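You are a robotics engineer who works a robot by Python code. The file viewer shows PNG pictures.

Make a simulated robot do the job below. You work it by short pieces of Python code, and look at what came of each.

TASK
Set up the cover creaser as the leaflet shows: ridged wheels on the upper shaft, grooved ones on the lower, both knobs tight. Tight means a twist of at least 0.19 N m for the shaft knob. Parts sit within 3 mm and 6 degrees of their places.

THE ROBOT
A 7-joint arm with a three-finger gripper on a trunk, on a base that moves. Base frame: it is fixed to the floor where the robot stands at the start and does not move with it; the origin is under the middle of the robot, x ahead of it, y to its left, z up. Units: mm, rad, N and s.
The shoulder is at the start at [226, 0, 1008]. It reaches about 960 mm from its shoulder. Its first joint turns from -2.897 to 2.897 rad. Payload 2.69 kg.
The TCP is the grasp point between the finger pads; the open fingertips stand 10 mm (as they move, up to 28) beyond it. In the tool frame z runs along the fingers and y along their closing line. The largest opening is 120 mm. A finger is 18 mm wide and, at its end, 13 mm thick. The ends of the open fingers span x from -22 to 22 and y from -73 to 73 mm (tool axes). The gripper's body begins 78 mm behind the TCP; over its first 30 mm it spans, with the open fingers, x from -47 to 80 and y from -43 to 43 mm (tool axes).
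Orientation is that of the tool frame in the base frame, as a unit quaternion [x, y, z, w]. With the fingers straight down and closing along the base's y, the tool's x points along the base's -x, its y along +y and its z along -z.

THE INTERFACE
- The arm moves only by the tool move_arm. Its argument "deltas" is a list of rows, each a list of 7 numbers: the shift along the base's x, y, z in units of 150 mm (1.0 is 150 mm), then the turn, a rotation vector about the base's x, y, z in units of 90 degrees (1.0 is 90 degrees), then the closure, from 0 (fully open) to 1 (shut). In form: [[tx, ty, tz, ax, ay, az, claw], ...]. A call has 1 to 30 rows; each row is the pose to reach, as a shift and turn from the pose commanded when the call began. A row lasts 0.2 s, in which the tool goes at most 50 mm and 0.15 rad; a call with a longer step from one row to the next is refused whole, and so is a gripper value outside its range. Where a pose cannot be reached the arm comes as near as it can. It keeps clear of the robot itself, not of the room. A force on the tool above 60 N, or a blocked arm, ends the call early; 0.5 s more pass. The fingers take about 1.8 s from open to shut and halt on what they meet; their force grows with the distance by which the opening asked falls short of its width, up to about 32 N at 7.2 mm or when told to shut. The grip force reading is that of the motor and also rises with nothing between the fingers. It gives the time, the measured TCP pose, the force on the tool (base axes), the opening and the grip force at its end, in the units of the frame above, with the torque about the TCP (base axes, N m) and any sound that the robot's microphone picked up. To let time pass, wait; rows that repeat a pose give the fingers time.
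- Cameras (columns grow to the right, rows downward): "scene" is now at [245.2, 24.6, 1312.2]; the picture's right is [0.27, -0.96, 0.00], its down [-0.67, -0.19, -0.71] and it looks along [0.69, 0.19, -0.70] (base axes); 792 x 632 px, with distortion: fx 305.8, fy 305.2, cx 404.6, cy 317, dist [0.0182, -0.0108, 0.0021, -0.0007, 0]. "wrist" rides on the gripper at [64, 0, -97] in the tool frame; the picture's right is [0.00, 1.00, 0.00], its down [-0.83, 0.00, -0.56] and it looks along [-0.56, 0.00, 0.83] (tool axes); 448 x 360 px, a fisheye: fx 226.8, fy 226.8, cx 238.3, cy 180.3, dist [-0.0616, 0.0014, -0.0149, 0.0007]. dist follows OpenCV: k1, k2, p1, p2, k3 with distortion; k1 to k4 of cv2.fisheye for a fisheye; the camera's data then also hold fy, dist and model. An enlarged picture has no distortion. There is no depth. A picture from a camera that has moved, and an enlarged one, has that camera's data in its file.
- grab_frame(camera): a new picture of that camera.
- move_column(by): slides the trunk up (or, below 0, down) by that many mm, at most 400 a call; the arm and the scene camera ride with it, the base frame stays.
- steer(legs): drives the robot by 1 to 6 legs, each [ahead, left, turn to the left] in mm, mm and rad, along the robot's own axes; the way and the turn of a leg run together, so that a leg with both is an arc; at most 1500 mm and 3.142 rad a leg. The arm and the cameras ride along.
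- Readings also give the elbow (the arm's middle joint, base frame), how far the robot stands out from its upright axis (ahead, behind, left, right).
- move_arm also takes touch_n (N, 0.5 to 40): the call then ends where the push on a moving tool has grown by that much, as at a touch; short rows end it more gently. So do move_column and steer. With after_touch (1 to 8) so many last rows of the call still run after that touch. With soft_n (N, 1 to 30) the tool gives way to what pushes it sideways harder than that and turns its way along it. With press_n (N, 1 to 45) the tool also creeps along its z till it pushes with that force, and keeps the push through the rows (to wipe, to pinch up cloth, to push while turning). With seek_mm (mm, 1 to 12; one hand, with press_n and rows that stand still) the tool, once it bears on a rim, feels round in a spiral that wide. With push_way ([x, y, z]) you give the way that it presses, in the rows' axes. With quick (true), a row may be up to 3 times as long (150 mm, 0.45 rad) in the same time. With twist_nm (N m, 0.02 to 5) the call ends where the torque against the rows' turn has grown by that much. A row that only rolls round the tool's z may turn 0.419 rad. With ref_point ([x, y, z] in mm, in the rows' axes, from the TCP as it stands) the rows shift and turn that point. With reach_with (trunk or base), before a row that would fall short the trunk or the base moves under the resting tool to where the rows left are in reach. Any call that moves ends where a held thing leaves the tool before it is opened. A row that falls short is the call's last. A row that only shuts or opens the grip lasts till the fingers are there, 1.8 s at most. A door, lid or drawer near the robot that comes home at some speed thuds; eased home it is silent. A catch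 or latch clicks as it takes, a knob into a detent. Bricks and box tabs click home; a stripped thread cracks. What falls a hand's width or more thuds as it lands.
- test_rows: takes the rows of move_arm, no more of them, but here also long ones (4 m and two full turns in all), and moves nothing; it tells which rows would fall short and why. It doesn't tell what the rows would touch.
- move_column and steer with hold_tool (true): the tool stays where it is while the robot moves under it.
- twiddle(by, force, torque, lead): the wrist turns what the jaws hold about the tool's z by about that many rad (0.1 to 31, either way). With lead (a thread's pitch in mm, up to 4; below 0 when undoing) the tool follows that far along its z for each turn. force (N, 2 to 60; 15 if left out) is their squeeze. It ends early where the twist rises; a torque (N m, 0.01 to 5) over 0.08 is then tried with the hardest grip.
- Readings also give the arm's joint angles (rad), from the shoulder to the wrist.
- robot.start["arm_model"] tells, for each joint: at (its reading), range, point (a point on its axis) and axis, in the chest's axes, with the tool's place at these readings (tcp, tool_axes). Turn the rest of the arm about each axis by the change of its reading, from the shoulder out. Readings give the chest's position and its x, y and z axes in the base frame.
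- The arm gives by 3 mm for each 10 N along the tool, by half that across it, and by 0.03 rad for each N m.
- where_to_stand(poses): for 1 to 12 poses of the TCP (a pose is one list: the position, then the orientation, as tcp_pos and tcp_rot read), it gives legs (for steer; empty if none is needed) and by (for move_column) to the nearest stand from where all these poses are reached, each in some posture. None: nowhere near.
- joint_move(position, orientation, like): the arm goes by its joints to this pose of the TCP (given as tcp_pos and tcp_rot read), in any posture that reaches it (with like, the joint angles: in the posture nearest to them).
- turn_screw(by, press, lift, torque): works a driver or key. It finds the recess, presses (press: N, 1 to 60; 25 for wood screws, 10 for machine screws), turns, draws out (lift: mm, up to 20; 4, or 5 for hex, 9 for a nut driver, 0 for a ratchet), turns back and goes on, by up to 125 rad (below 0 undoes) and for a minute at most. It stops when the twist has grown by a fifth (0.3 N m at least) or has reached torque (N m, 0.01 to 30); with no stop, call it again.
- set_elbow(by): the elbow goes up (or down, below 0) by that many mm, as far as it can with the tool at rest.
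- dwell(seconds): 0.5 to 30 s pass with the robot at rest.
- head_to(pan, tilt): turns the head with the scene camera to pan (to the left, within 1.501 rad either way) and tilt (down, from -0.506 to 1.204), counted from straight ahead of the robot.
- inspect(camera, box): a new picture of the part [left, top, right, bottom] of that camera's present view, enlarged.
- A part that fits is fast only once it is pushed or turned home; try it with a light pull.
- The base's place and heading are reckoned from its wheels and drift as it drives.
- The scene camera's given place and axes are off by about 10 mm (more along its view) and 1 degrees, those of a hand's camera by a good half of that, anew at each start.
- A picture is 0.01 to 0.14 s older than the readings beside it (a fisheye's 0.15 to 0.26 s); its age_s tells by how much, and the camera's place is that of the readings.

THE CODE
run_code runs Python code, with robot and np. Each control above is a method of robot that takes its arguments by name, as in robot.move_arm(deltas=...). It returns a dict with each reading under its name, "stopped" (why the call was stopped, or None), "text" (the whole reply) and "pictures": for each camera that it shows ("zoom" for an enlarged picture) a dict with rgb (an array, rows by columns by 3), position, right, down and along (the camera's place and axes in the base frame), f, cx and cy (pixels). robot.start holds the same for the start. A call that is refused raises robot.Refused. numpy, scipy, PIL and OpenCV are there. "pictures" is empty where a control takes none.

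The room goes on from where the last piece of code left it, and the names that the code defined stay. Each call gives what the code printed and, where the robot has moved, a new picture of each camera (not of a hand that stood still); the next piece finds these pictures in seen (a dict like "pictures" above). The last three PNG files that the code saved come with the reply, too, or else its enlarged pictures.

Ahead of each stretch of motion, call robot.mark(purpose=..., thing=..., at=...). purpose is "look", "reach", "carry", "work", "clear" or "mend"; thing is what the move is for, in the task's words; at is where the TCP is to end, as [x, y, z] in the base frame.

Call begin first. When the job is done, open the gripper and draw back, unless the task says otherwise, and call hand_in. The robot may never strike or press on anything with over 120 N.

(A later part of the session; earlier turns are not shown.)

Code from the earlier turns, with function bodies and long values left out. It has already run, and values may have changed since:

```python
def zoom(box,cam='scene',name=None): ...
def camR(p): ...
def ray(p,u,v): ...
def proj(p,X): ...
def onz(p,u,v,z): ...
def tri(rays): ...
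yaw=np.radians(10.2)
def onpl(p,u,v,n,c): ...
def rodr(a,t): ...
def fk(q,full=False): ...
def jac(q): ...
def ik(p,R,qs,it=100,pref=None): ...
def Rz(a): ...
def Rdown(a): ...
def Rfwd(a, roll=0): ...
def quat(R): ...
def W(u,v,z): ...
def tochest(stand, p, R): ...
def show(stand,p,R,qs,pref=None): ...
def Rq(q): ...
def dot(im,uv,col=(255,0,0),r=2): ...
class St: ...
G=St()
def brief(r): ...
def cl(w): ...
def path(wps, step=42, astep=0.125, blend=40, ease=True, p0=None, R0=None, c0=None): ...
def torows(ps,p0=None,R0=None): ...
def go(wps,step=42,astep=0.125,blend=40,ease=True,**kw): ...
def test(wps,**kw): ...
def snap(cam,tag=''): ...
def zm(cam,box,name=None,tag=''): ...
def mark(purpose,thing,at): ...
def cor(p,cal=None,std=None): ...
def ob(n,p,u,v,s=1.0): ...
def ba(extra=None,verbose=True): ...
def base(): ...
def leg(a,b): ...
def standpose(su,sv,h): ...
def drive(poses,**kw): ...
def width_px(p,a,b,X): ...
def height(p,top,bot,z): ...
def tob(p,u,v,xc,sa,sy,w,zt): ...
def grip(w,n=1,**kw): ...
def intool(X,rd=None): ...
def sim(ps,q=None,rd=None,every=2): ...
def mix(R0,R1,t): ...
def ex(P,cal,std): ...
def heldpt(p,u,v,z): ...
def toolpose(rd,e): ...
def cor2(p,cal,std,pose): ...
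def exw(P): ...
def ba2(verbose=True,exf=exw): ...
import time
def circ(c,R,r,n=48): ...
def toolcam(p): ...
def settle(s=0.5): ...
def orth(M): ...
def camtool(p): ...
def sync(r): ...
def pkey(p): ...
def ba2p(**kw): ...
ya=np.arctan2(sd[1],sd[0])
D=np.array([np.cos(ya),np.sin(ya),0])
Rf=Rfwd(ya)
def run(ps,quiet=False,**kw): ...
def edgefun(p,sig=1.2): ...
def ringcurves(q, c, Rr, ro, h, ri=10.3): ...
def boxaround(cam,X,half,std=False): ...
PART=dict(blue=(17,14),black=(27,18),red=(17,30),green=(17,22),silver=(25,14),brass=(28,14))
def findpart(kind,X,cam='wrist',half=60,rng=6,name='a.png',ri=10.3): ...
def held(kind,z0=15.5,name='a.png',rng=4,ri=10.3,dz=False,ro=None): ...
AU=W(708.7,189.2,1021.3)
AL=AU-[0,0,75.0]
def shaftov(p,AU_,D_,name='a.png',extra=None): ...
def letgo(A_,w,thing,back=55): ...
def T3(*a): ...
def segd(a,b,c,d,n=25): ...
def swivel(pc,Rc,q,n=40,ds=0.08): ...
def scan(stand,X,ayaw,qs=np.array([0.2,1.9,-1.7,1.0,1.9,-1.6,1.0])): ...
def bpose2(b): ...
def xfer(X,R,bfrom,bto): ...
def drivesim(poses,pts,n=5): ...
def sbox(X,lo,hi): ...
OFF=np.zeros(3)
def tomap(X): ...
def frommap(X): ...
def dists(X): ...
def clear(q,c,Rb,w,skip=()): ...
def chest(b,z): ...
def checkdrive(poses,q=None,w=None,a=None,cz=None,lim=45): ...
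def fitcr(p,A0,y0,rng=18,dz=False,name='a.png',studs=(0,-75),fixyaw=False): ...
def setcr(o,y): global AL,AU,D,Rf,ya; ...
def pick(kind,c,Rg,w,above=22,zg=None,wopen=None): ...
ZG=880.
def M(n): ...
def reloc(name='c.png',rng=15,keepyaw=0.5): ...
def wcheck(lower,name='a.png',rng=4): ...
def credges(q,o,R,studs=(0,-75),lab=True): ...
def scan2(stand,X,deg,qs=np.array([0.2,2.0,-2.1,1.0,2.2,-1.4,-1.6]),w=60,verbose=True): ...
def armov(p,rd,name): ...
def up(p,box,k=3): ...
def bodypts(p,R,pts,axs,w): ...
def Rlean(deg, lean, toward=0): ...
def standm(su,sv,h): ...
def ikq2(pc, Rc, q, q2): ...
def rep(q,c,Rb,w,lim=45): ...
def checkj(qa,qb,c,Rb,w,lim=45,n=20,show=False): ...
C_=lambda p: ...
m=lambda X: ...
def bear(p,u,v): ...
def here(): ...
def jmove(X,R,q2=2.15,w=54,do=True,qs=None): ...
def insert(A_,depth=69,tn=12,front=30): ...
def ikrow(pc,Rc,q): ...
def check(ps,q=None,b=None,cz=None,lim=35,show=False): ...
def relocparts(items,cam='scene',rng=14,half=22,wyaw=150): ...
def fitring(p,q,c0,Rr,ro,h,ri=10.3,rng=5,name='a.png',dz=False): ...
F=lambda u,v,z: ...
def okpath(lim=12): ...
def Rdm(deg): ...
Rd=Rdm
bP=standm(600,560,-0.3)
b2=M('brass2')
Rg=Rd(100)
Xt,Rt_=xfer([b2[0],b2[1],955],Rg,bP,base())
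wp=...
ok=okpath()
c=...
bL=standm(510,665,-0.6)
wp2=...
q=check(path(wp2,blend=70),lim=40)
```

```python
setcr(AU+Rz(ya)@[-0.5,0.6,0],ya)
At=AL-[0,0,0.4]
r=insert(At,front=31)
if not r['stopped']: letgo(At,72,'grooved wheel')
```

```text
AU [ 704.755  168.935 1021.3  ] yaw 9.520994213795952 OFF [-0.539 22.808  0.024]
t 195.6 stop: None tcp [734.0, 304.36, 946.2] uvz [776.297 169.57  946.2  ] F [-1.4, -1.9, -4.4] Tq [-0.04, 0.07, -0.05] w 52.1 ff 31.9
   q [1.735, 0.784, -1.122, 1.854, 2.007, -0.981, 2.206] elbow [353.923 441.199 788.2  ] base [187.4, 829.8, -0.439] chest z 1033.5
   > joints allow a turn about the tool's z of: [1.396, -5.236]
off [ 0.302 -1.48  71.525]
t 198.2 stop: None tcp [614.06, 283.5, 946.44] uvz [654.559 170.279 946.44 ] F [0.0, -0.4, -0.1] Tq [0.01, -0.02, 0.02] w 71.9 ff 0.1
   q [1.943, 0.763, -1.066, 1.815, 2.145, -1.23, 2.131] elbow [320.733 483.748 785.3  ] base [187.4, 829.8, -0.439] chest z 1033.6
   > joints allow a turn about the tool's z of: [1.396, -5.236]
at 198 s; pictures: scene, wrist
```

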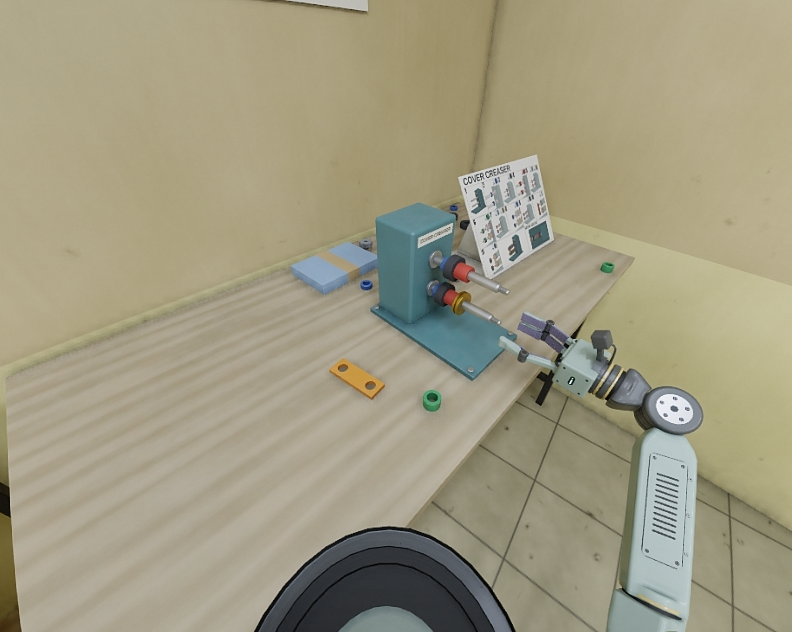

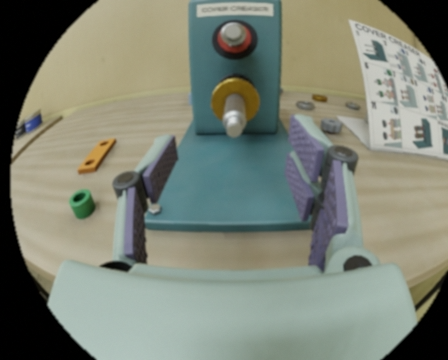

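```python
SFREE=35
def standscan(u,v,z,deg,us,vs,q2s=(1.7,1.87),w=70,top=4,h=0):
    X=F(u,v,z);out=[]
    for su in us:
        for sv in vs:
            d=np.hypot(u-su,v-sv)
            if d>695: continue
            c,Rb=chest(standm(su,sv,h),1034);a=np.arctan2(v-sv,u-su)-h;ms=[]
            for q2 in q2s:
                q,e=ikq2(Rb.T@(X-c),Rb.T@Rd(deg),[0.5-a,1.8,-1.6,1.1,1.7,-1.65,np.radians(195-deg)+a],q2)
                cl_={k:x for k,x in clear(q,c,Rb,w).items() if k[0] in ('forearm','elbow','upper','wrist')};k=min(cl_,key=cl_.get);ms.append((round(cl_[k]) if e<1 else -99,k,round(q[1],2)))
            out.append((min(x[0] for x in ms),su,sv,round(d),ms))
    for o in sorted(out,key=lambda o:-o[0])[:top]: print('  ',o)
t0=time.time()
print('silver');standscan(1137,7,880,180,(450,480,520,570,620,660),(-30,40,100,160,220,300,380));print(time.time()-t0)
```

```text
silver
   (21, 520, 300, 683, [(21, ('upper', 'shaftU'), np.float64(1.7)), (31, ('forearm', 'leaflet'), np.float64(1.87))])
   (15, 480, 220, 691, [(15, ('forearm', 'leaflet'), np.float64(1.7)), (22, ('forearm', 'leaflet'), np.float64(1.87))])
   (12, 570, 300, 638, [(12, ('forearm', 'leaflet'), np.float64(1.7)), (17, ('forearm', 'leaflet'), np.float64(1.87))])
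   (-1, 520, 220, 653, [(-1, ('forearm', 'leaflet'), np.float64(1.7)), (7, ('forearm', 'leaflet'), np.float64(1.87))])
4.281179666519165
at 198 s; pictures: none, as the robot has not moved
```

```python
bP=standm(528,308,-0.3);s1=M('silver');Rg=Rd(178)
Xh=F(1110,20,1175);Rh=Rlean(150,28,-26)
Xt,Rt_=xfer(Xh,Rh,bP,base());print(m(Xt))
wp=[(F(630,250,1010),mix(Rf,Rt_,0.2),None),(F(720,300,1130),mix(Rf,Rt_,0.6),None),(Xt,Rt_,cl(72))]
q=check(path(wp,blend=80),lim=45,show=True);test(wp,blend=80);checkdrive([bP],q,72)
q=check(path([(F(1137,10,1040),Rlean(172,6,-26),None),([s1[0],s1[1],930],Rg,None),([s1[0],s1[1],ZG],Rg,None)],p0=Xh,R0=Rh),q=q,b=bP,lim=45)
```

```text
[ 982.104  224.481 1175.   ]
0 [651. 196. 953.] elbow [310. 490. 793.] [ 1.94  0.79 -1.05  1.82  2.16 -1.26  2.1 ]
3 [637. 237. 997.] elbow [288. 466. 835.] [ 1.91  0.93 -0.96  1.86  2.21 -1.43  1.95]
6 [ 652.  262. 1039.] elbow [285. 426. 891.] [ 1.82  1.1  -0.89  1.88  2.22 -1.53  1.8 ]
9 [ 683.  279. 1080.] elbow [301. 384. 958.] [ 1.69  1.29 -0.82  1.86  2.19 -1.6   1.65]
12 [ 718.  293. 1120.] elbow [ 333.  353. 1030.] [ 1.56  1.49 -0.78  1.82  2.14 -1.68  1.5 ]
15 [ 792.  279. 1142.] elbow [ 403.  329. 1099.] [ 1.36  1.69 -0.84  1.68  1.99 -1.71  1.28]
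18 [ 882.  253. 1158.] elbow [ 491.  328. 1157.] [ 1.13  1.87 -0.97  1.47  1.8  -1.71  1.01]
21 [ 972.  228. 1173.] elbow [ 588.  348. 1186.] [ 0.84  1.96 -1.1   1.21  1.55 -1.72  0.69]
rows 23 err 0.0 limit room [0.92 0.2  1.46 0.69 0.64 0.28 0.9 ] end q [ 0.8   1.96 -1.1   1.17  1.5  -1.73  0.65] elbow [ 601.  351. 1185.]
  near: {('fingers', 'shaftL'): (35, 1), ('fingers', 'shaftU'): (31, 5), ('fingers', 'housing'): (21, 19)}
every row is in reach
  drive near: {('fingers', 'housing'): (39, np.float64(0.0))} base u max 321 v min 375
rows 10 err 0.0 limit room [2.1  0.22 1.08 0.75 1.26 0.18 2.41] end q [ 0.59  1.66 -1.48  0.86  1.58 -1.7   0.01] elbow [ 781.   50. 1069.]
  near: {('upper', 'shaftU'): (12, 9), ('forearm', 'leaflet'): (26, 9), ('fingers', 'table'): (2, 9), ('knuckles', 'table'): (37, 9)}
at 198 s; pictures: scene, wrist
```

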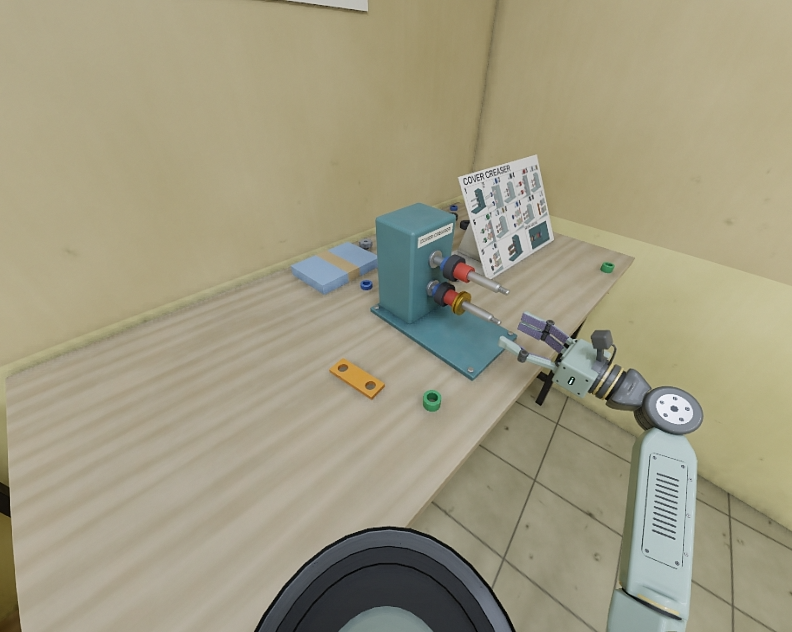

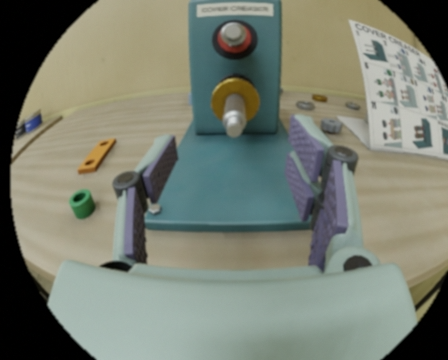

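```python
bP=standm(518,288,-0.3);Xh=F(1105,15,1180)
Xt,Rt_=xfer(Xh,Rh,bP,base())
wp=[(F(630,255,1010),mix(Rf,Rt_,0.2),None),(F(720,305,1155),mix(Rf,Rt_,0.6),None),(Xt,Rt_,cl(72))]
q=check(path(wp,blend=80),lim=45)
if okpath(20):
    mark('reach','ridged wheel',[s1[0],s1[1],ZG])
    r=go(wp,blend=80);checkdrive([bP]);r=drive([bP]);settle()
```

```text
rows 23 err 0.0 limit room [0.92 0.19 1.46 0.67 0.63 0.27 0.9 ] end q [ 0.77  1.97 -1.11  1.17  1.5  -1.74  0.67] elbow [ 609.  355. 1189.]
  near: {('fingers', 'shaftL'): (34, 1), ('fingers', 'shaftU'): (33, 2), ('fingers', 'housing'): (30, 19)}
t 203.3 stop: None tcp [936.12, 382.75, 1181.41] uvz [ 989.104  210.928 1181.41 ] F [0.4, 0.1, 0.5] Tq [-0.01, -0.03, 0.01] w 71.9 ff 0.1
   q [0.789, 2.021, -1.178, 1.155, 1.583, -1.691, 0.672] elbow [ 603.176  341.89  1203.8  ] base [187.4, 829.8, -0.439] chest z 1035.3
   > joints allow a turn about the tool's z of: [2.269, -3.665]
  drive near: {} base u max 321 v min 355
legs [[ 173.778 -406.214    0.293]]
t 207.0 stop: None tcp [1085.48, 191.72, 1183.12] uvz [1102.275   -3.532 1183.12 ] F [-0.1, 0.3, 0.9] Tq [0.0, 0.02, 0.0] w 71.9 ff 0.0
   q [0.791, 2.021, -1.178, 1.161, 1.581, -1.688, 0.672] elbow [ 695.632   10.378 1206.2  ] base [242.0, 399.1, -0.146] chest z 1034.7
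at 208 s; pictures: scene, wrist
```

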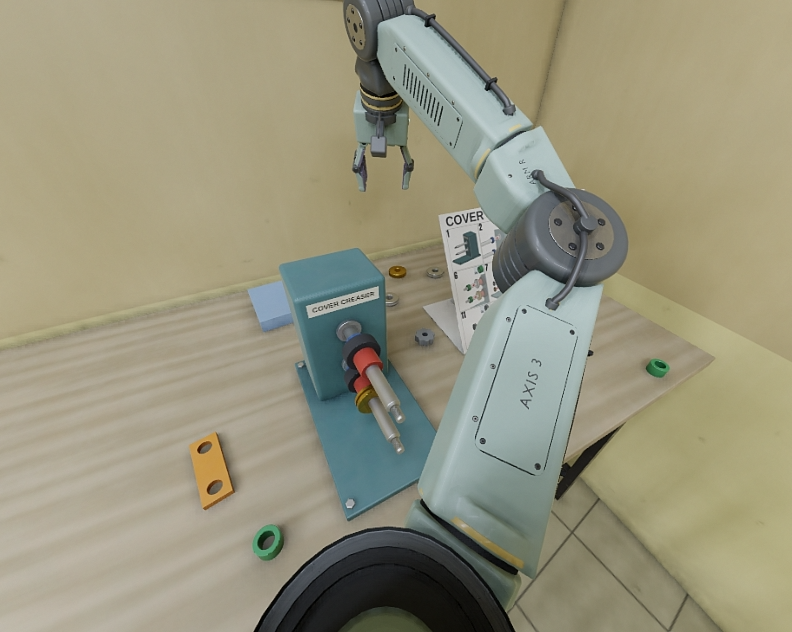

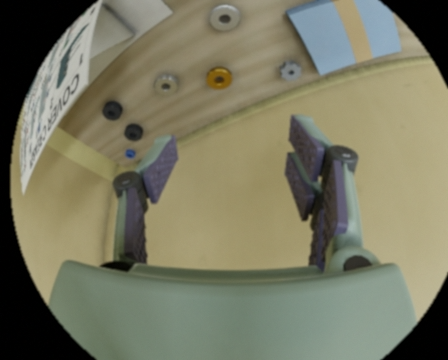

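```python
o,y=reloc('b.png',rng=22);setcr(o,y)
s1=M('silver');Rg=Rd(178)
wp=[(F(1137,12,1040),Rlean(172,6,-26),None),([s1[0],s1[1],922],Rg,None)]
q=check(path(wp+[([s1[0],s1[1],ZG],Rg,None)]),lim=45)
if okpath():
    r=go(wp);settle();print(rep(*here(),72))
    PART['silver']=(24,14);c=findpart('silver',s1,rng=8,half=70)
    q=check(path([([c[0],c[1],ZG],Rg,None)],step=15),lim=45)
```

```text
creaser shift along,left 0.0 3.4 dz 0.0 yaw -0.04 deg score 606
AU [ 704.809  172.321 1021.3  ] yaw 9.478237741769954 OFF [ 0.063 19.547  0.025]
rows 10 err 0.0 limit room [2.1  0.18 1.07 0.8  1.23 0.19 2.39] end q [ 0.59  1.67 -1.5   0.9   1.6  -1.69  0.05] elbow [ 779.   35. 1072.]
  near: {('upper', 'shaftU'): (23, 9), ('forearm', 'leaflet'): (21, 9), ('fingers', 'table'): (2, 9), ('knuckles', 'table'): (37, 9)}
t 209.8 stop: None tcp [1113.45, 178.96, 921.38] uvz [1127.544  -21.043  921.38 ] F [-0.2, -0.2, 0.8] Tq [-0.02, -0.01, 0.02] w 71.9 ff 0.1
   q [0.569, 1.698, -1.422, 0.85, 1.569, -1.768, 0.035] elbow [ 778.174   22.452 1089.5  ] base [242.0, 398.8, -0.146] chest z 1035.1
   > joints allow a turn about the tool's z of: [2.967, -2.967]
{('forearm', 'leaflet'): 25, ('upper', 'shaftU'): 21}
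silver at [1127.264  -22.324  864.   ] shift [-1.506 -1.593  0.   ]
rows 4 err 0.0 limit room [2.27 0.47 1.11 0.83 1.29 0.25 2.95] end q [ 0.6   1.65 -1.46  0.9   1.56 -1.71  0.05] elbow [ 778.   34. 1067.]
  near: {('fingers', 'table'): (2, 3), ('forearm', 'leaflet'): (20, 3), ('upper', 'shaftU'): (22, 0), ('fingers', 'leaflet'): (43, 3), ('knuckles', 'table'): (37, 3)}
at 210 s; pictures: scene, wrist, b.png, a.png
```

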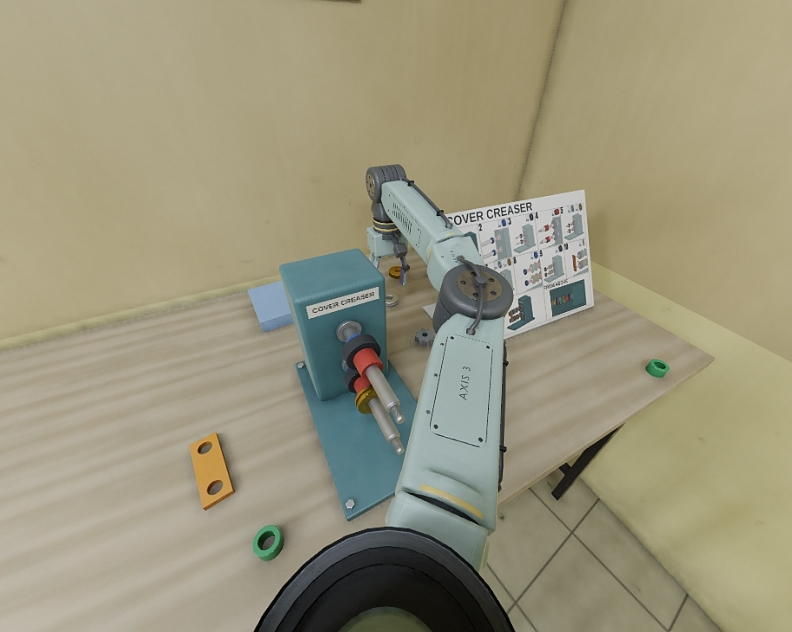

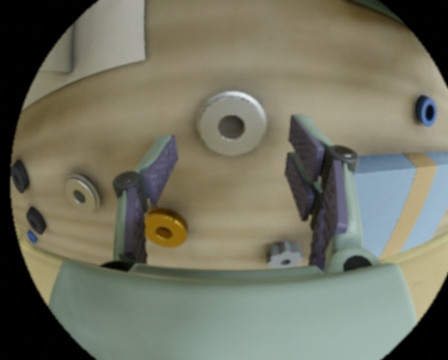

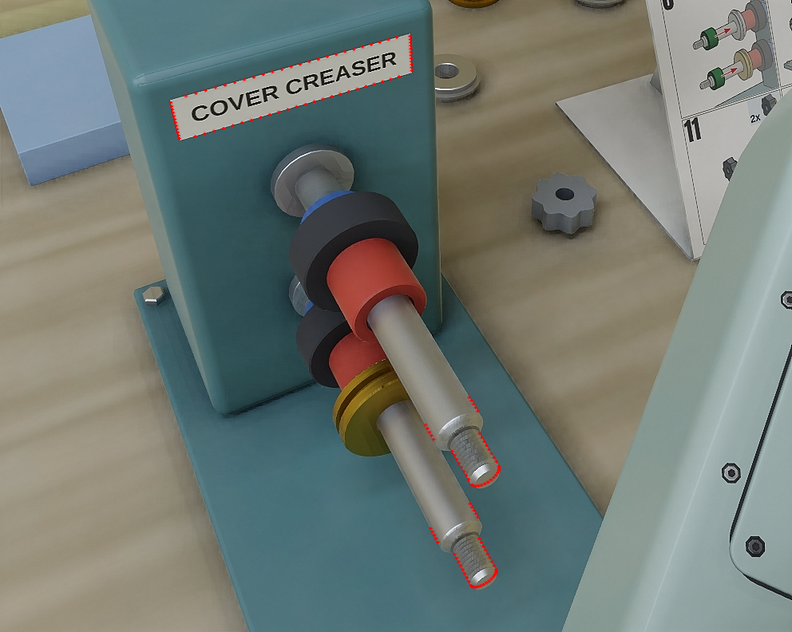

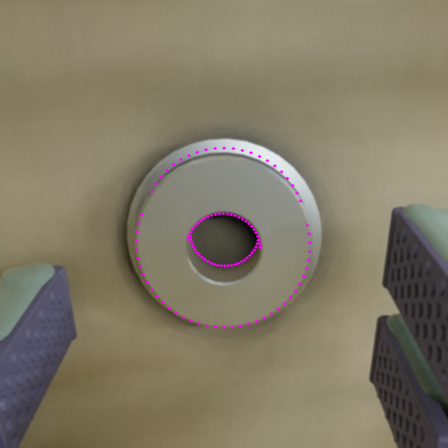

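```python
r=pick('silver',c,Rg,44,above=16,zg=879.4);print(rep(*here(),56))
hc=held('silver',z0=G.meas[2]-864)
```

```text
down F [-1.2, 0.2, -0.6] None err [0.67  0.325 2.433]
t 212.3 stop: None tcp [1114.02, 178.17, 881.94] uvz [1127.965  -21.922  881.94 ] F [-0.5, 0.5, -0.1] Tq [-0.01, 0.01, 0.0] w 52.7 ff 27.3
   q [0.595, 1.634, -1.429, 0.904, 1.532, -1.721, 0.061] elbow [ 772.65    16.029 1062.9  ] base [242.0, 398.8, -0.146] chest z 1035.0
   > mean force: [0.31, -0.06, -0.01]
   > joints allow a turn about the tool's z of: [2.967, -2.967]
{('forearm', 'leaflet'): 19, ('upper', 'shaftU'): 21}
held silver [-0.791 -0.124 17.94 ]
at 212 s; pictures: scene, wrist, a.png
```

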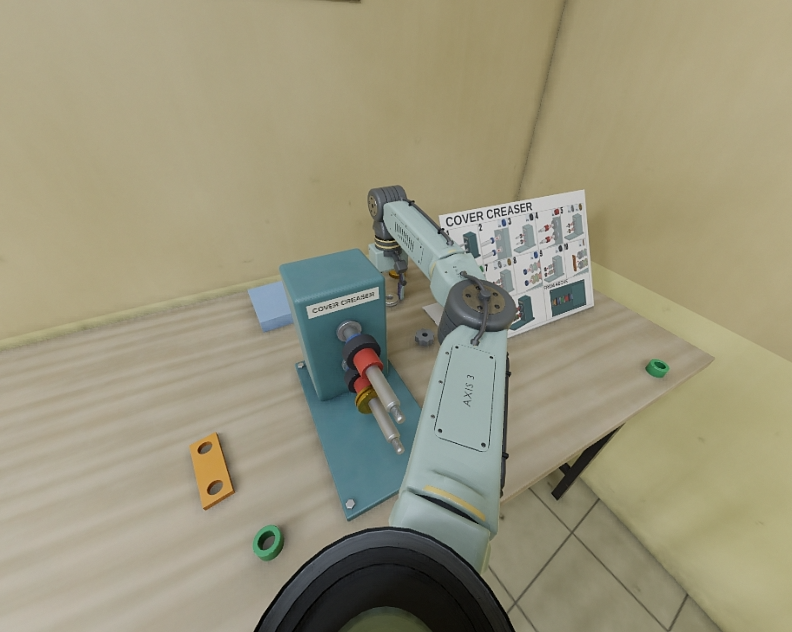

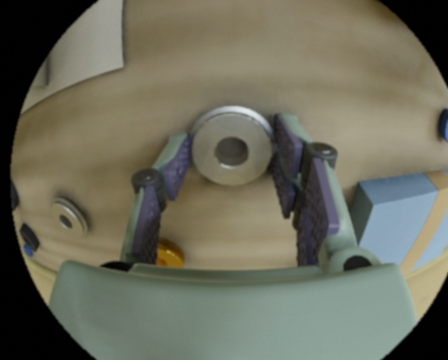

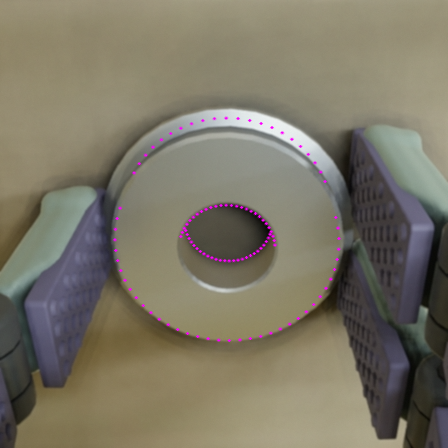

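```python
mark('carry','ridged wheel',AU+D*69)
Rh=Rlean(205,28,-26)
wp=[(G.p+W(0,3,150),Rlean(185,6,-26),None),(F(1090,15,1185),Rh,None)]
q=check(path(wp),lim=45)
if okpath():
    r=go(wp,step=36);hc=held('silver',z0=17.9)
    R2=(135,15,0.1);bR=standm(*R2);checkdrive([bR],w=56)
```

```text
rows 9 err 0.0 limit room [2.03 0.18 1.14 0.82 1.23 0.21 2.73] end q [ 0.84  1.98 -1.09  1.23  1.53 -1.74 -0.27] elbow [ 692.   11. 1193.]
  near: {('fingers', 'table'): (22, 0), ('forearm', 'leaflet'): (22, 0), ('upper', 'shaftU'): (24, 0), ('camera', 'leaflet'): (42, 3)}
t 214.8 stop: None tcp [1067.17, 179.69, 1186.33] uvz [1082.124  -12.129 1186.33 ] F [-0.7, 0.5, -1.2] Tq [-0.02, -0.02, 0.02] w 52.7 ff 27.1
   q [0.848, 2.012, -1.131, 1.222, 1.581, -1.71, -0.271] elbow [ 680.74     0.459 1203.   ] base [242.0, 398.8, -0.146] chest z 1034.4
   > joints allow a turn about the tool's z of: [3.142, -2.618]
held silver [-0.701 -0.076 17.9  ]
  drive near: {} base u max 308 v min -8
at 215 s; pictures: scene, wrist, a.png
```

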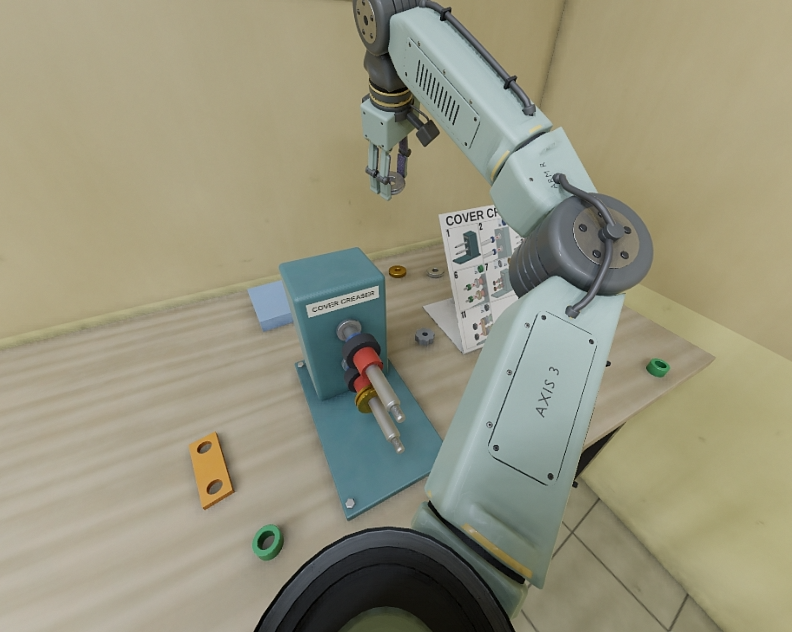

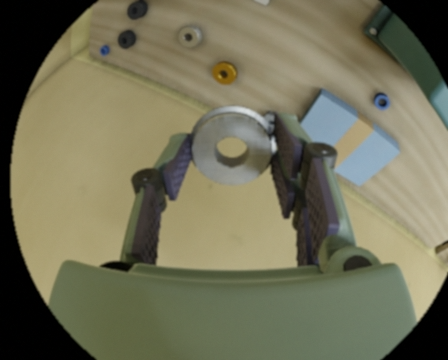

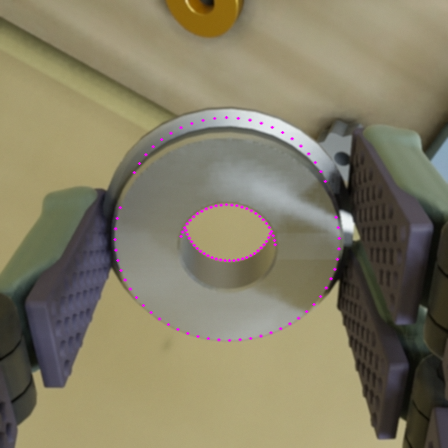

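```python
r=drive([bR]);o,y=reloc('b.png',rng=22);setcr(o+D*1.5,y+np.radians(0.15))
print(m(G.p),np.degrees(np.arctan2(G.R[1,0],G.R[0,0])-yaw))
wp=[(F(660,60,1110),mix(Rlean(280,28,0),Rf,0.3),None),(AU-D*75+W(0,-45,20),mix(Rlean(290,28,0),Rf,0.85),None),(AU-D*58,Rf,None)]
q=check(path(wp,blend=70),show=True);test(wp+[(AU+D*69,Rf,None)],blend=70)
```

```text
legs [[-362.486 -404.745    0.399]]
t 218.6 stop: None tcp [747.7, 89.32, 1185.35] uvz [ 751.7    -44.498 1185.35 ] F [-0.5, -0.7, -1.7] Tq [0.0, 0.01, -0.02] w 52.7 ff 26.5
   q [0.846, 2.012, -1.131, 1.22, 1.581, -1.71, -0.271] elbow [ 373.631 -191.288 1203.7  ] base [-97.8, -23.1, 0.247] chest z 1034.7
creaser shift along,left -3.2 -0.7 dz 0.0 yaw -0.53 deg score 669
AU [ 703.09   171.683 1021.3  ] yaw 9.097173767232826 OFF [ 1.393 21.13   0.031]
[ 764.07   -25.35  1185.349] -130.78358463853732
0 [ 759.  -21. 1182.] elbow [ 395. -185. 1195.] [ 0.85  1.99 -1.1   1.27  1.54 -1.73 -0.3 ]
3 [ 731.    2. 1161.] elbow [ 390. -202. 1180.] [ 0.9   1.94 -1.07  1.52  1.45 -1.75 -0.47]
6 [ 702.   26. 1140.] elbow [ 383. -215. 1173.] [ 0.94  1.92 -1.07  1.75  1.38 -1.74 -0.66]
9 [ 673.   49. 1120.] elbow [ 378. -224. 1166.] [ 0.97  1.9  -1.08  1.95  1.31 -1.73 -0.85]
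12 [ 655.   77. 1096.] elbow [ 380. -224. 1163.] [ 0.97  1.89 -1.14  2.15  1.14 -1.71 -0.97]
15 [ 646.  108. 1070.] elbow [ 392. -211. 1160.] [ 0.92  1.9  -1.3   2.33  0.83 -1.71 -1.03]
18 [ 637.  141. 1044.] elbow [ 410. -194. 1155.] [ 0.85  1.9  -1.51  2.45  0.48 -1.72 -1.13]
21 [ 651.  188. 1021.] elbow [ 440. -154. 1143.] [ 0.7   1.89 -1.75  2.4   0.15 -1.72 -1.21]
rows 22 err 0.0 limit room [1.89 0.18 0.82 0.12 1.32 0.26 1.79] end q [ 0.7   1.89 -1.75  2.4   0.15 -1.72 -1.21] elbow [ 440. -154. 1143.]
  near: {('fingers', 'shaftU'): (34, 20)}
every row is in reach
at 219 s; pictures: scene, wrist, b.png
```

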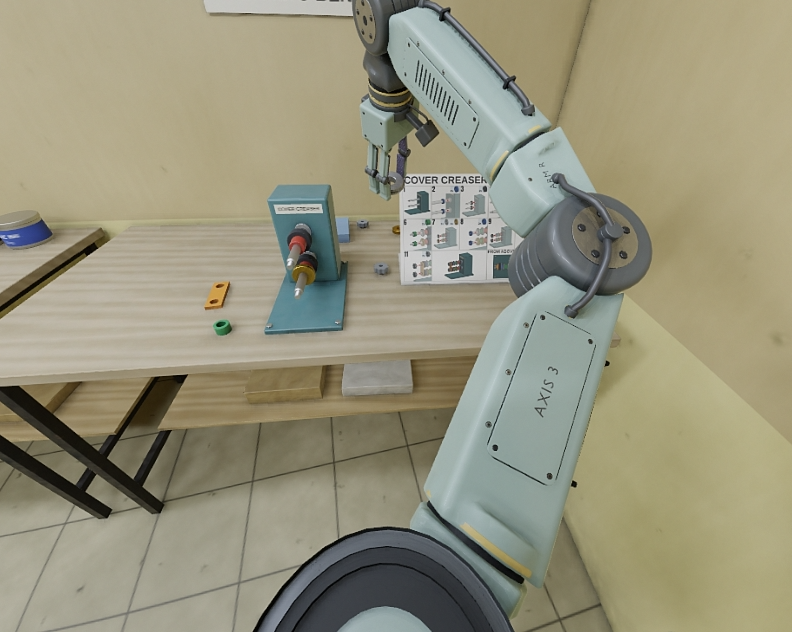

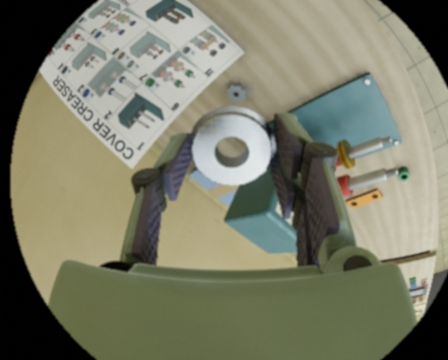

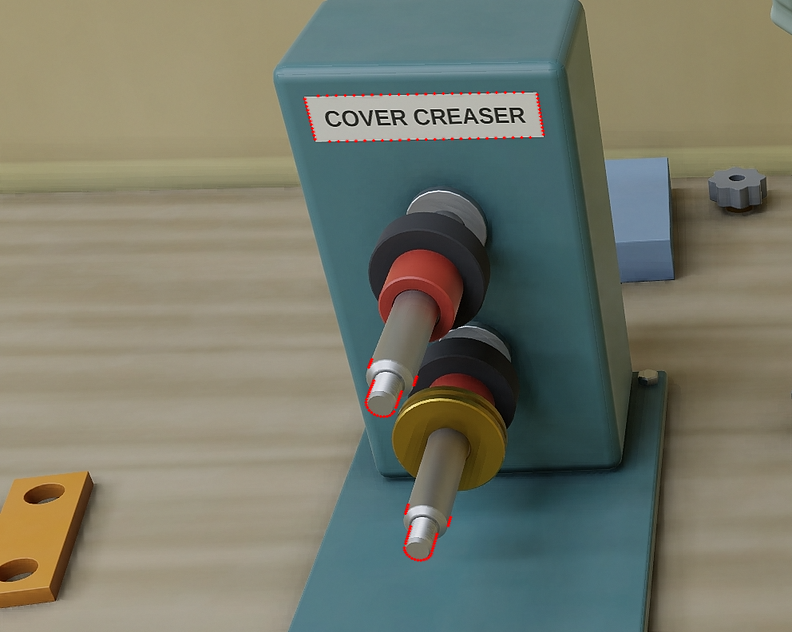

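```python
r=go(wp,blend=70);settle();print('off',Rf.T@(G.p-AU))
o,y=wcheck(False);hc=held('silver',z0=17,name='b.png')
```

```text
t 223.5 stop: None tcp [604.48, 284.81, 1021.98] uvz [ 645.362  173.265 1021.98 ] F [0.4, 0.2, -1.2] Tq [0.02, 0.06, 0.01] w 52.7 ff 26.3
   q [0.703, 1.901, -1.752, 2.393, 0.162, -1.716, -1.196] elbow [ 420.712 -161.149 1146.3  ] base [-98.0, -23.5, 0.247] chest z 1036.3
   > joints allow a turn about the tool's z of: [5.76, -1.92]
off [  0.913   0.572 -58.417]
creaser shift along,left -0.0 -1.4 dz 0.0 yaw 0.31 deg score 376
held silver [-0.23  -0.067 17.   ]
at 224 s; pictures: scene, wrist, a.png, b.png
```

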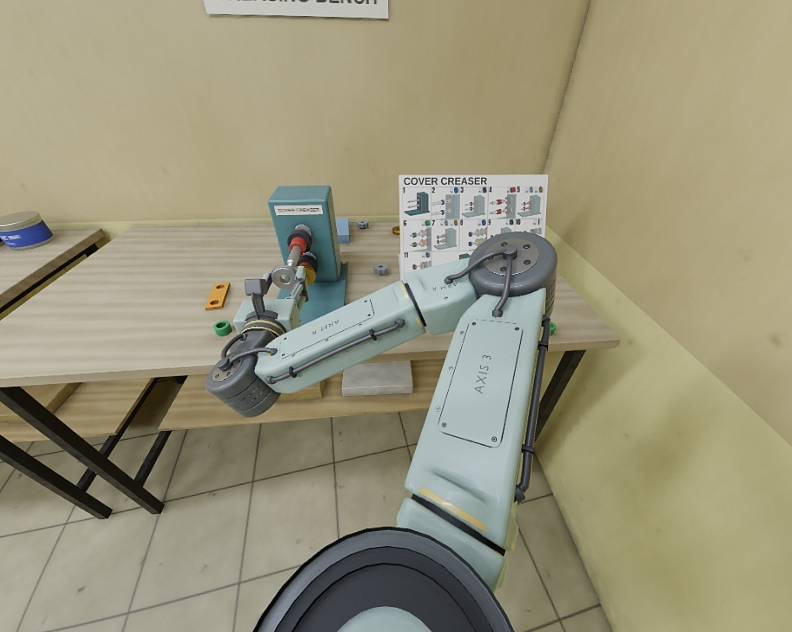

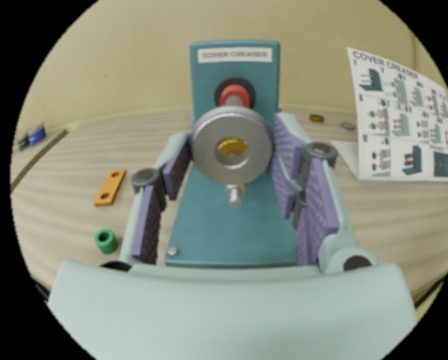

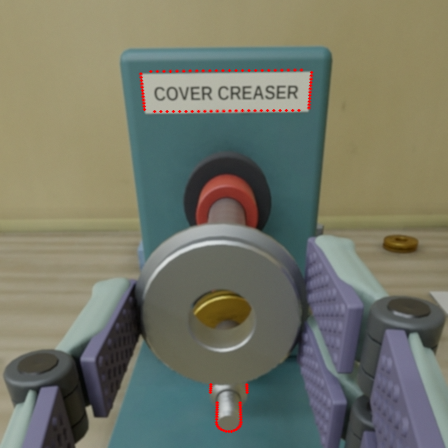

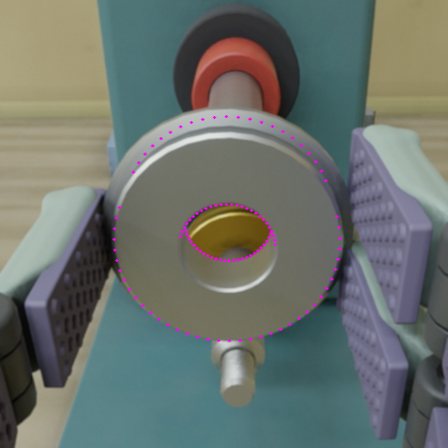

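```python
setcr(AU+Rz(ya)@[0.3,-1.4,0],ya+np.radians(0.1))
At=AU-[0,0,0.4]
r=insert(At,front=31)
if not r['stopped']: letgo(At,68,'ridged wheel')
```

```text
AU [ 703.363  170.278 1021.3  ] yaw 9.197173767232826 OFF [ 0.896 22.288  0.03 ]
t 229.6 stop: None tcp [732.48, 304.13, 1020.74] uvz [ 774.76   169.612 1020.74 ] F [0.0, -0.5, -1.3] Tq [-0.02, 0.03, -0.01] w 52.7 ff 26.6
   q [0.661, 1.855, -1.803, 2.018, 0.106, -1.391, -1.241] elbow [ 433.25  -155.276 1127.8  ] base [-98.0, -23.5, 0.247] chest z 1036.3
   > joints allow a turn about the tool's z of: [6.283, -2.094]
off [-0.162 -0.588 71.403]
t 231.8 stop: None tcp [605.96, 284.21, 1022.21] uvz [ 646.712  172.412 1022.21 ] F [0.3, -0.1, -0.3] Tq [0.04, -0.02, -0.03] w 68.5 ff 0.3
   q [0.705, 1.902, -1.754, 2.389, 0.157, -1.71, -1.204] elbow [ 423.645 -160.66  1145.6  ] base [-98.0, -23.5, 0.247] chest z 1034.0
   > joints allow a turn about the tool's z of: [5.76, -1.92]
at 232 s; pictures: scene, wrist
```

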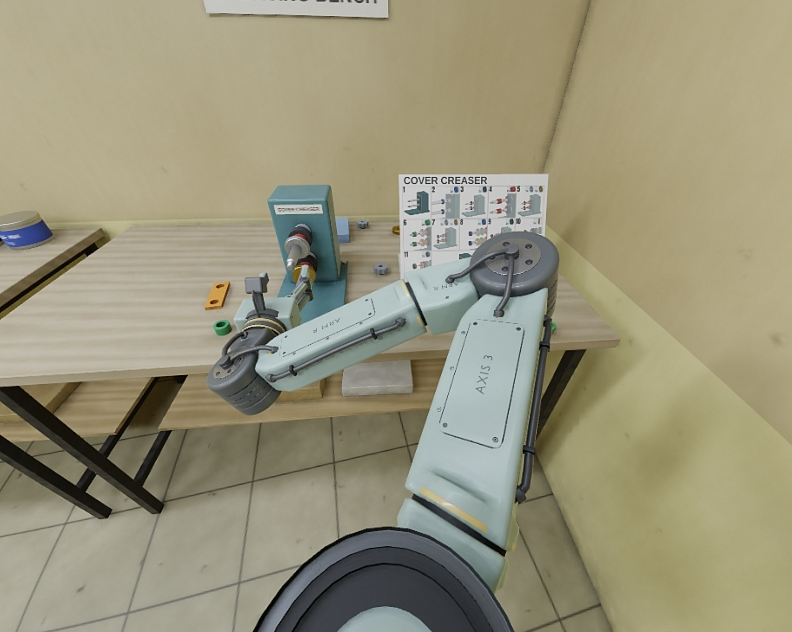

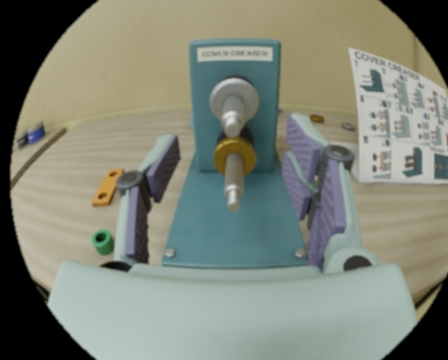

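```python
g1=M('green1');Rg=Rd(312)
wp=[(F(640,280,1015),mix(Rf,Rg,0.3),None),(F(690,360,960),mix(Rf,Rg,0.85),None),([g1[0],g1[1],922],Rg,cl(52))]
q=check(path(wp+[([g1[0],g1[1],886],Rg,None)],blend=70),lim=40,show=True);test(wp,blend=70)
if okpath():
    mark('reach','green spacer',[g1[0],g1[1],886])
    r=go(wp,blend=70);settle();print(rep(*here(),52))
    c=findpart('green',g1,rng=8,half=70)
```

```text
0 [ 652.  199. 1020.] elbow [ 444. -143. 1139.] [ 0.67  1.88 -1.71  2.36  0.24 -1.73 -1.22]
3 [ 644.  263. 1015.] elbow [ 473.  -66. 1136.] [ 0.43  1.85 -1.53  2.14  0.69 -1.85 -1.18]
6 [655. 304. 999.] elbow [ 479.  -18. 1142.] [ 0.29  1.87 -1.49  1.84  1.04 -1.8  -1.13]
9 [674. 335. 977.] elbow [ 484.   21. 1131.] [ 0.18  1.83 -1.47  1.5   1.31 -1.76 -1.16]
12 [698. 365. 948.] elbow [ 485.   72. 1107.] [ 0.03  1.76 -1.46  1.06  1.51 -1.75 -1.26]
15 [717. 377. 886.] elbow [ 483.  105. 1072.] [-0.06  1.67 -1.47  0.8   1.57 -1.71 -1.34]
rows 16 err 0.0 limit room [2.19 0.28 0.86 0.2  1.29 0.16 1.65] end q [-0.06  1.67 -1.47  0.8   1.57 -1.71 -1.34] elbow [ 483.  105. 1072.]
  near: {('fingers', 'shaftU'): (33, 1), ('fingers', 'table'): (8, 15)}
every row is in reach
t 235.6 stop: None tcp [641.62, 479.26, 922.75] uvz [716.349 358.064 922.75 ] F [1.6, -0.1, -0.1] Tq [0.01, 0.08, -0.01] w 51.8 ff 0.0
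   q [-0.094, 1.681, -1.36, 0.735, 1.492, -1.796, -1.374] elbow [ 473.426  104.718 1080.   ] base [-98.0, -23.5, 0.247] chest z 1033.7
   > joints allow a turn about the tool's z of: [4.363, -1.571]
{}
green at [717.829 359.206 872.   ] shift [0.919 1.081 0.   ]
at 236 s; pictures: scene, wrist, a.png
```

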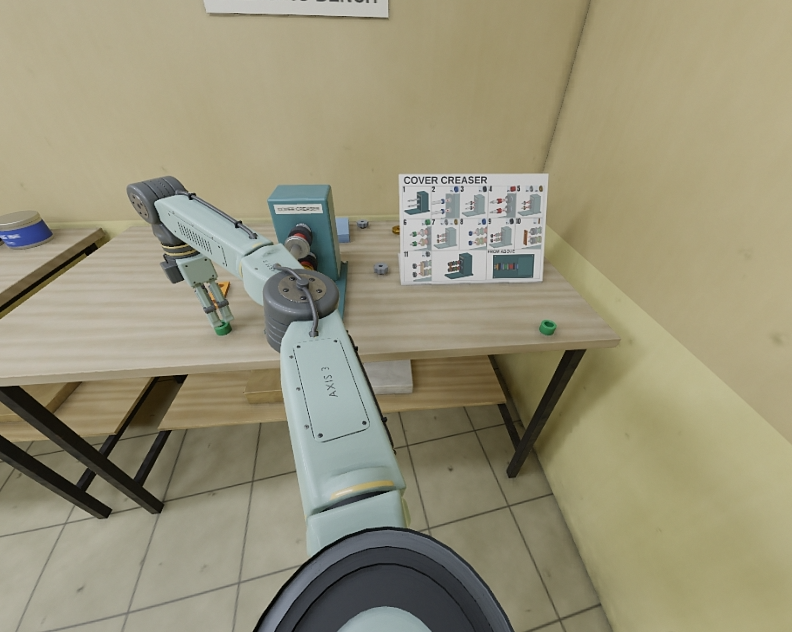

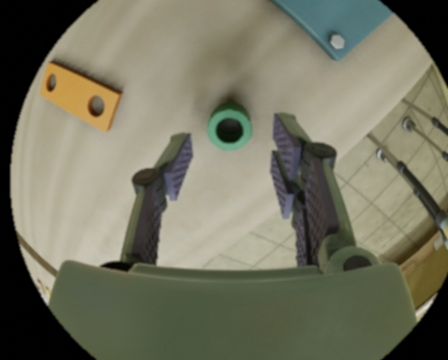

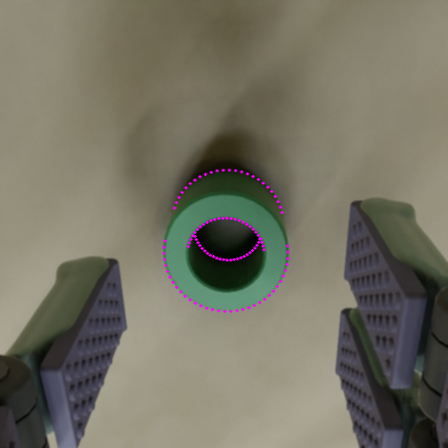

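```python
r=pick('green',c,Rg,22,above=10,zg=885);hz=G.meas[2]-872
hc=held('green',z0=hz,name='b.png')
wp=[(G.p+W(-5,0,45),Rg,None),(F(670,340,950),mix(Rf,Rg,0.75),None),(F(632,265,950),mix(Rf,Rg,0.2),None),(AL-D*62,Rf,None)]
q=check(path(wp,blend=70),lim=40);test(wp+[(AL+D*69,Rf,None)],blend=70)
if okpath() and abs(r['width']-33)<2:
    mark('carry','green spacer',AL+D*65)
    r=go(wp,blend=70);settle();print('off',Rf.T@(G.p-AL));o,y=wcheck(True)
```

```text
down F [-0.6, -0.4, -0.4] None err [-0.338 -0.394 -0.037]
t 238.0 stop: None tcp [642.81, 480.01, 884.97] uvz [717.653 358.592 884.97 ] F [-0.3, -0.8, 0.2] Tq [0.01, -0.04, -0.02] w 33.3 ff 31.9
   q [-0.066, 1.639, -1.407, 0.801, 1.501, -1.733, -1.333] elbow [ 476.307   94.751 1064.8  ] base [-98.0, -23.5, 0.247] chest z 1032.5
   > mean force: [-0.14, -0.02, 0.14]
   > joints allow a turn about the tool's z of: [4.363, -1.571]
held green [ 1.319  0.521 12.968]
rows 17 err 0.0 limit room [2.3  0.21 0.52 0.2  1.33 0.22 1.65] end q [ 0.56  1.94 -2.04  2.37  0.08 -1.78 -0.97] elbow [ 454. -112. 1147.]
  near: {('fingers', 'table'): (27, 0), ('fingers', 'shaftL'): (35, 16)}
every row is in reach
t 242.0 stop: None tcp [602.38, 283.76, 945.86] uvz [643.109 172.603 945.86 ] F [0.3, 0.1, -0.3] Tq [-0.02, 0.0, -0.04] w 33.3 ff 31.8
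   q [0.569, 1.902, -2.037, 2.36, 0.049, -1.787, -0.991] elbow [ 444.332 -125.874 1138.8  ] base [-98.0, -23.4, 0.247] chest z 1036.0
   > joints allow a turn about the tool's z of: [5.585, -2.269]
off [ -0.295  -1.312 -60.419]
creaser shift along,left 2.6 1.2 dz -0.4 yaw 0.07 deg score 594
at 243 s; pictures: scene, wrist, b.png, a.png
```

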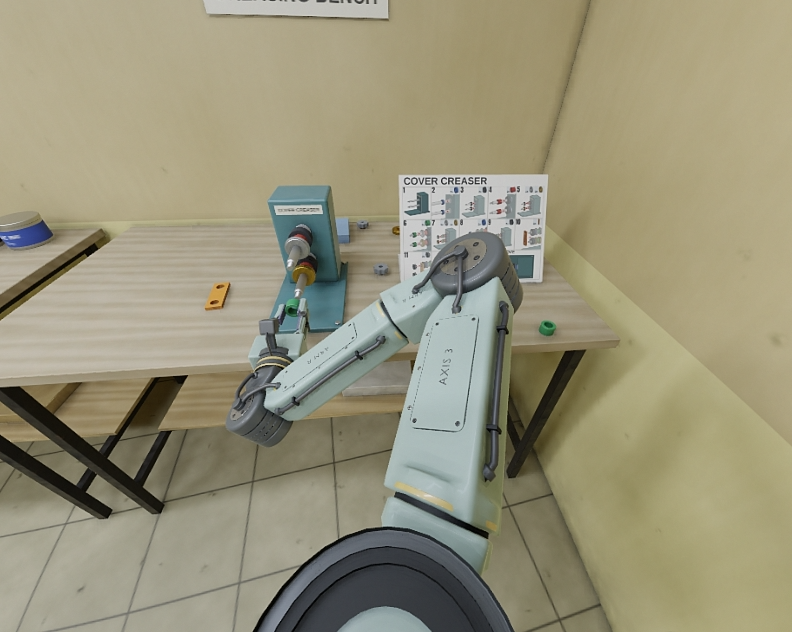

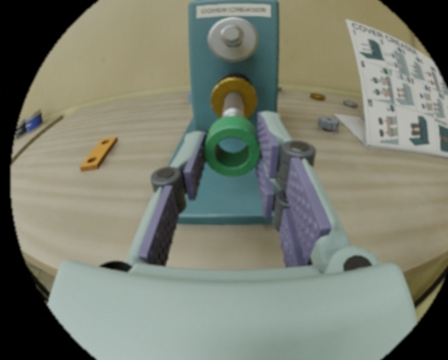

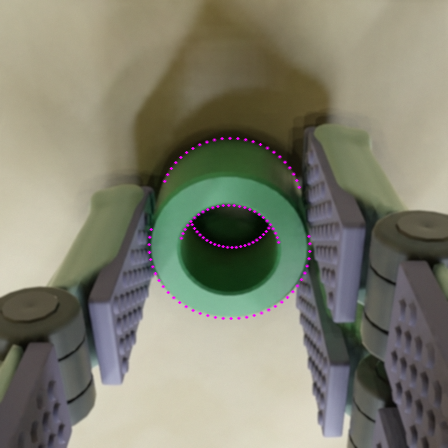

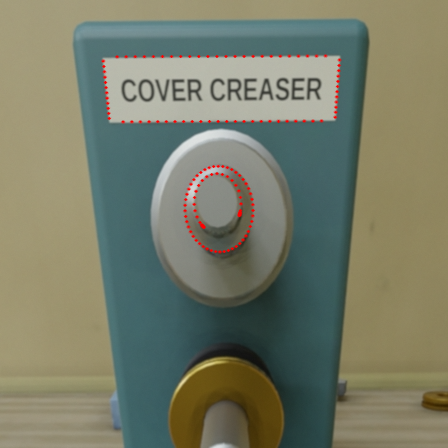

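```python
setcr(AU+Rz(ya)@[1.2,0.9,0],ya)
At=AL+Rz(ya)@[0,0.4,-0.9]
r=insert(At,depth=72,front=36,tn=12)
sa=zm('scene',[255,190,345,310],'a.png');wa=zm('wrist',[150,0,320,190],'b.png')
```

```text
AU [ 704.579  171.157 1021.3  ] yaw 9.197173767232826 OFF [-0.112 21.178  0.03 ]
t 248.6 stop: stopped in row 15: the force on the tool changed by as much as was asked; the commanded pose now lies on the row's line, as far along as the tool got tcp [725.64, 304.46, 944.79] uvz [768.087 171.148 944.79 ] F [-3.8, -1.1, -0.8] Tq [0.0, 0.01, -0.07] w 33.3 ff 32.4
   q [0.586, 1.843, -2.007, 2.007, 0.009, -1.44, -1.056] elbow [ 444.362 -137.564 1114.5  ] base [-97.9, -23.4, 0.247] chest z 1031.8
   > joints allow a turn about the tool's z of: [5.585, -2.269]
   > stopped in row 15: the force on the tool changed by as much as was asked; the commanded pose now lies on the row's line, as far along as the tool got
off [-0.613 -0.707 63.495]
at 249 s; pictures: scene, wrist, a.png, b.png
```

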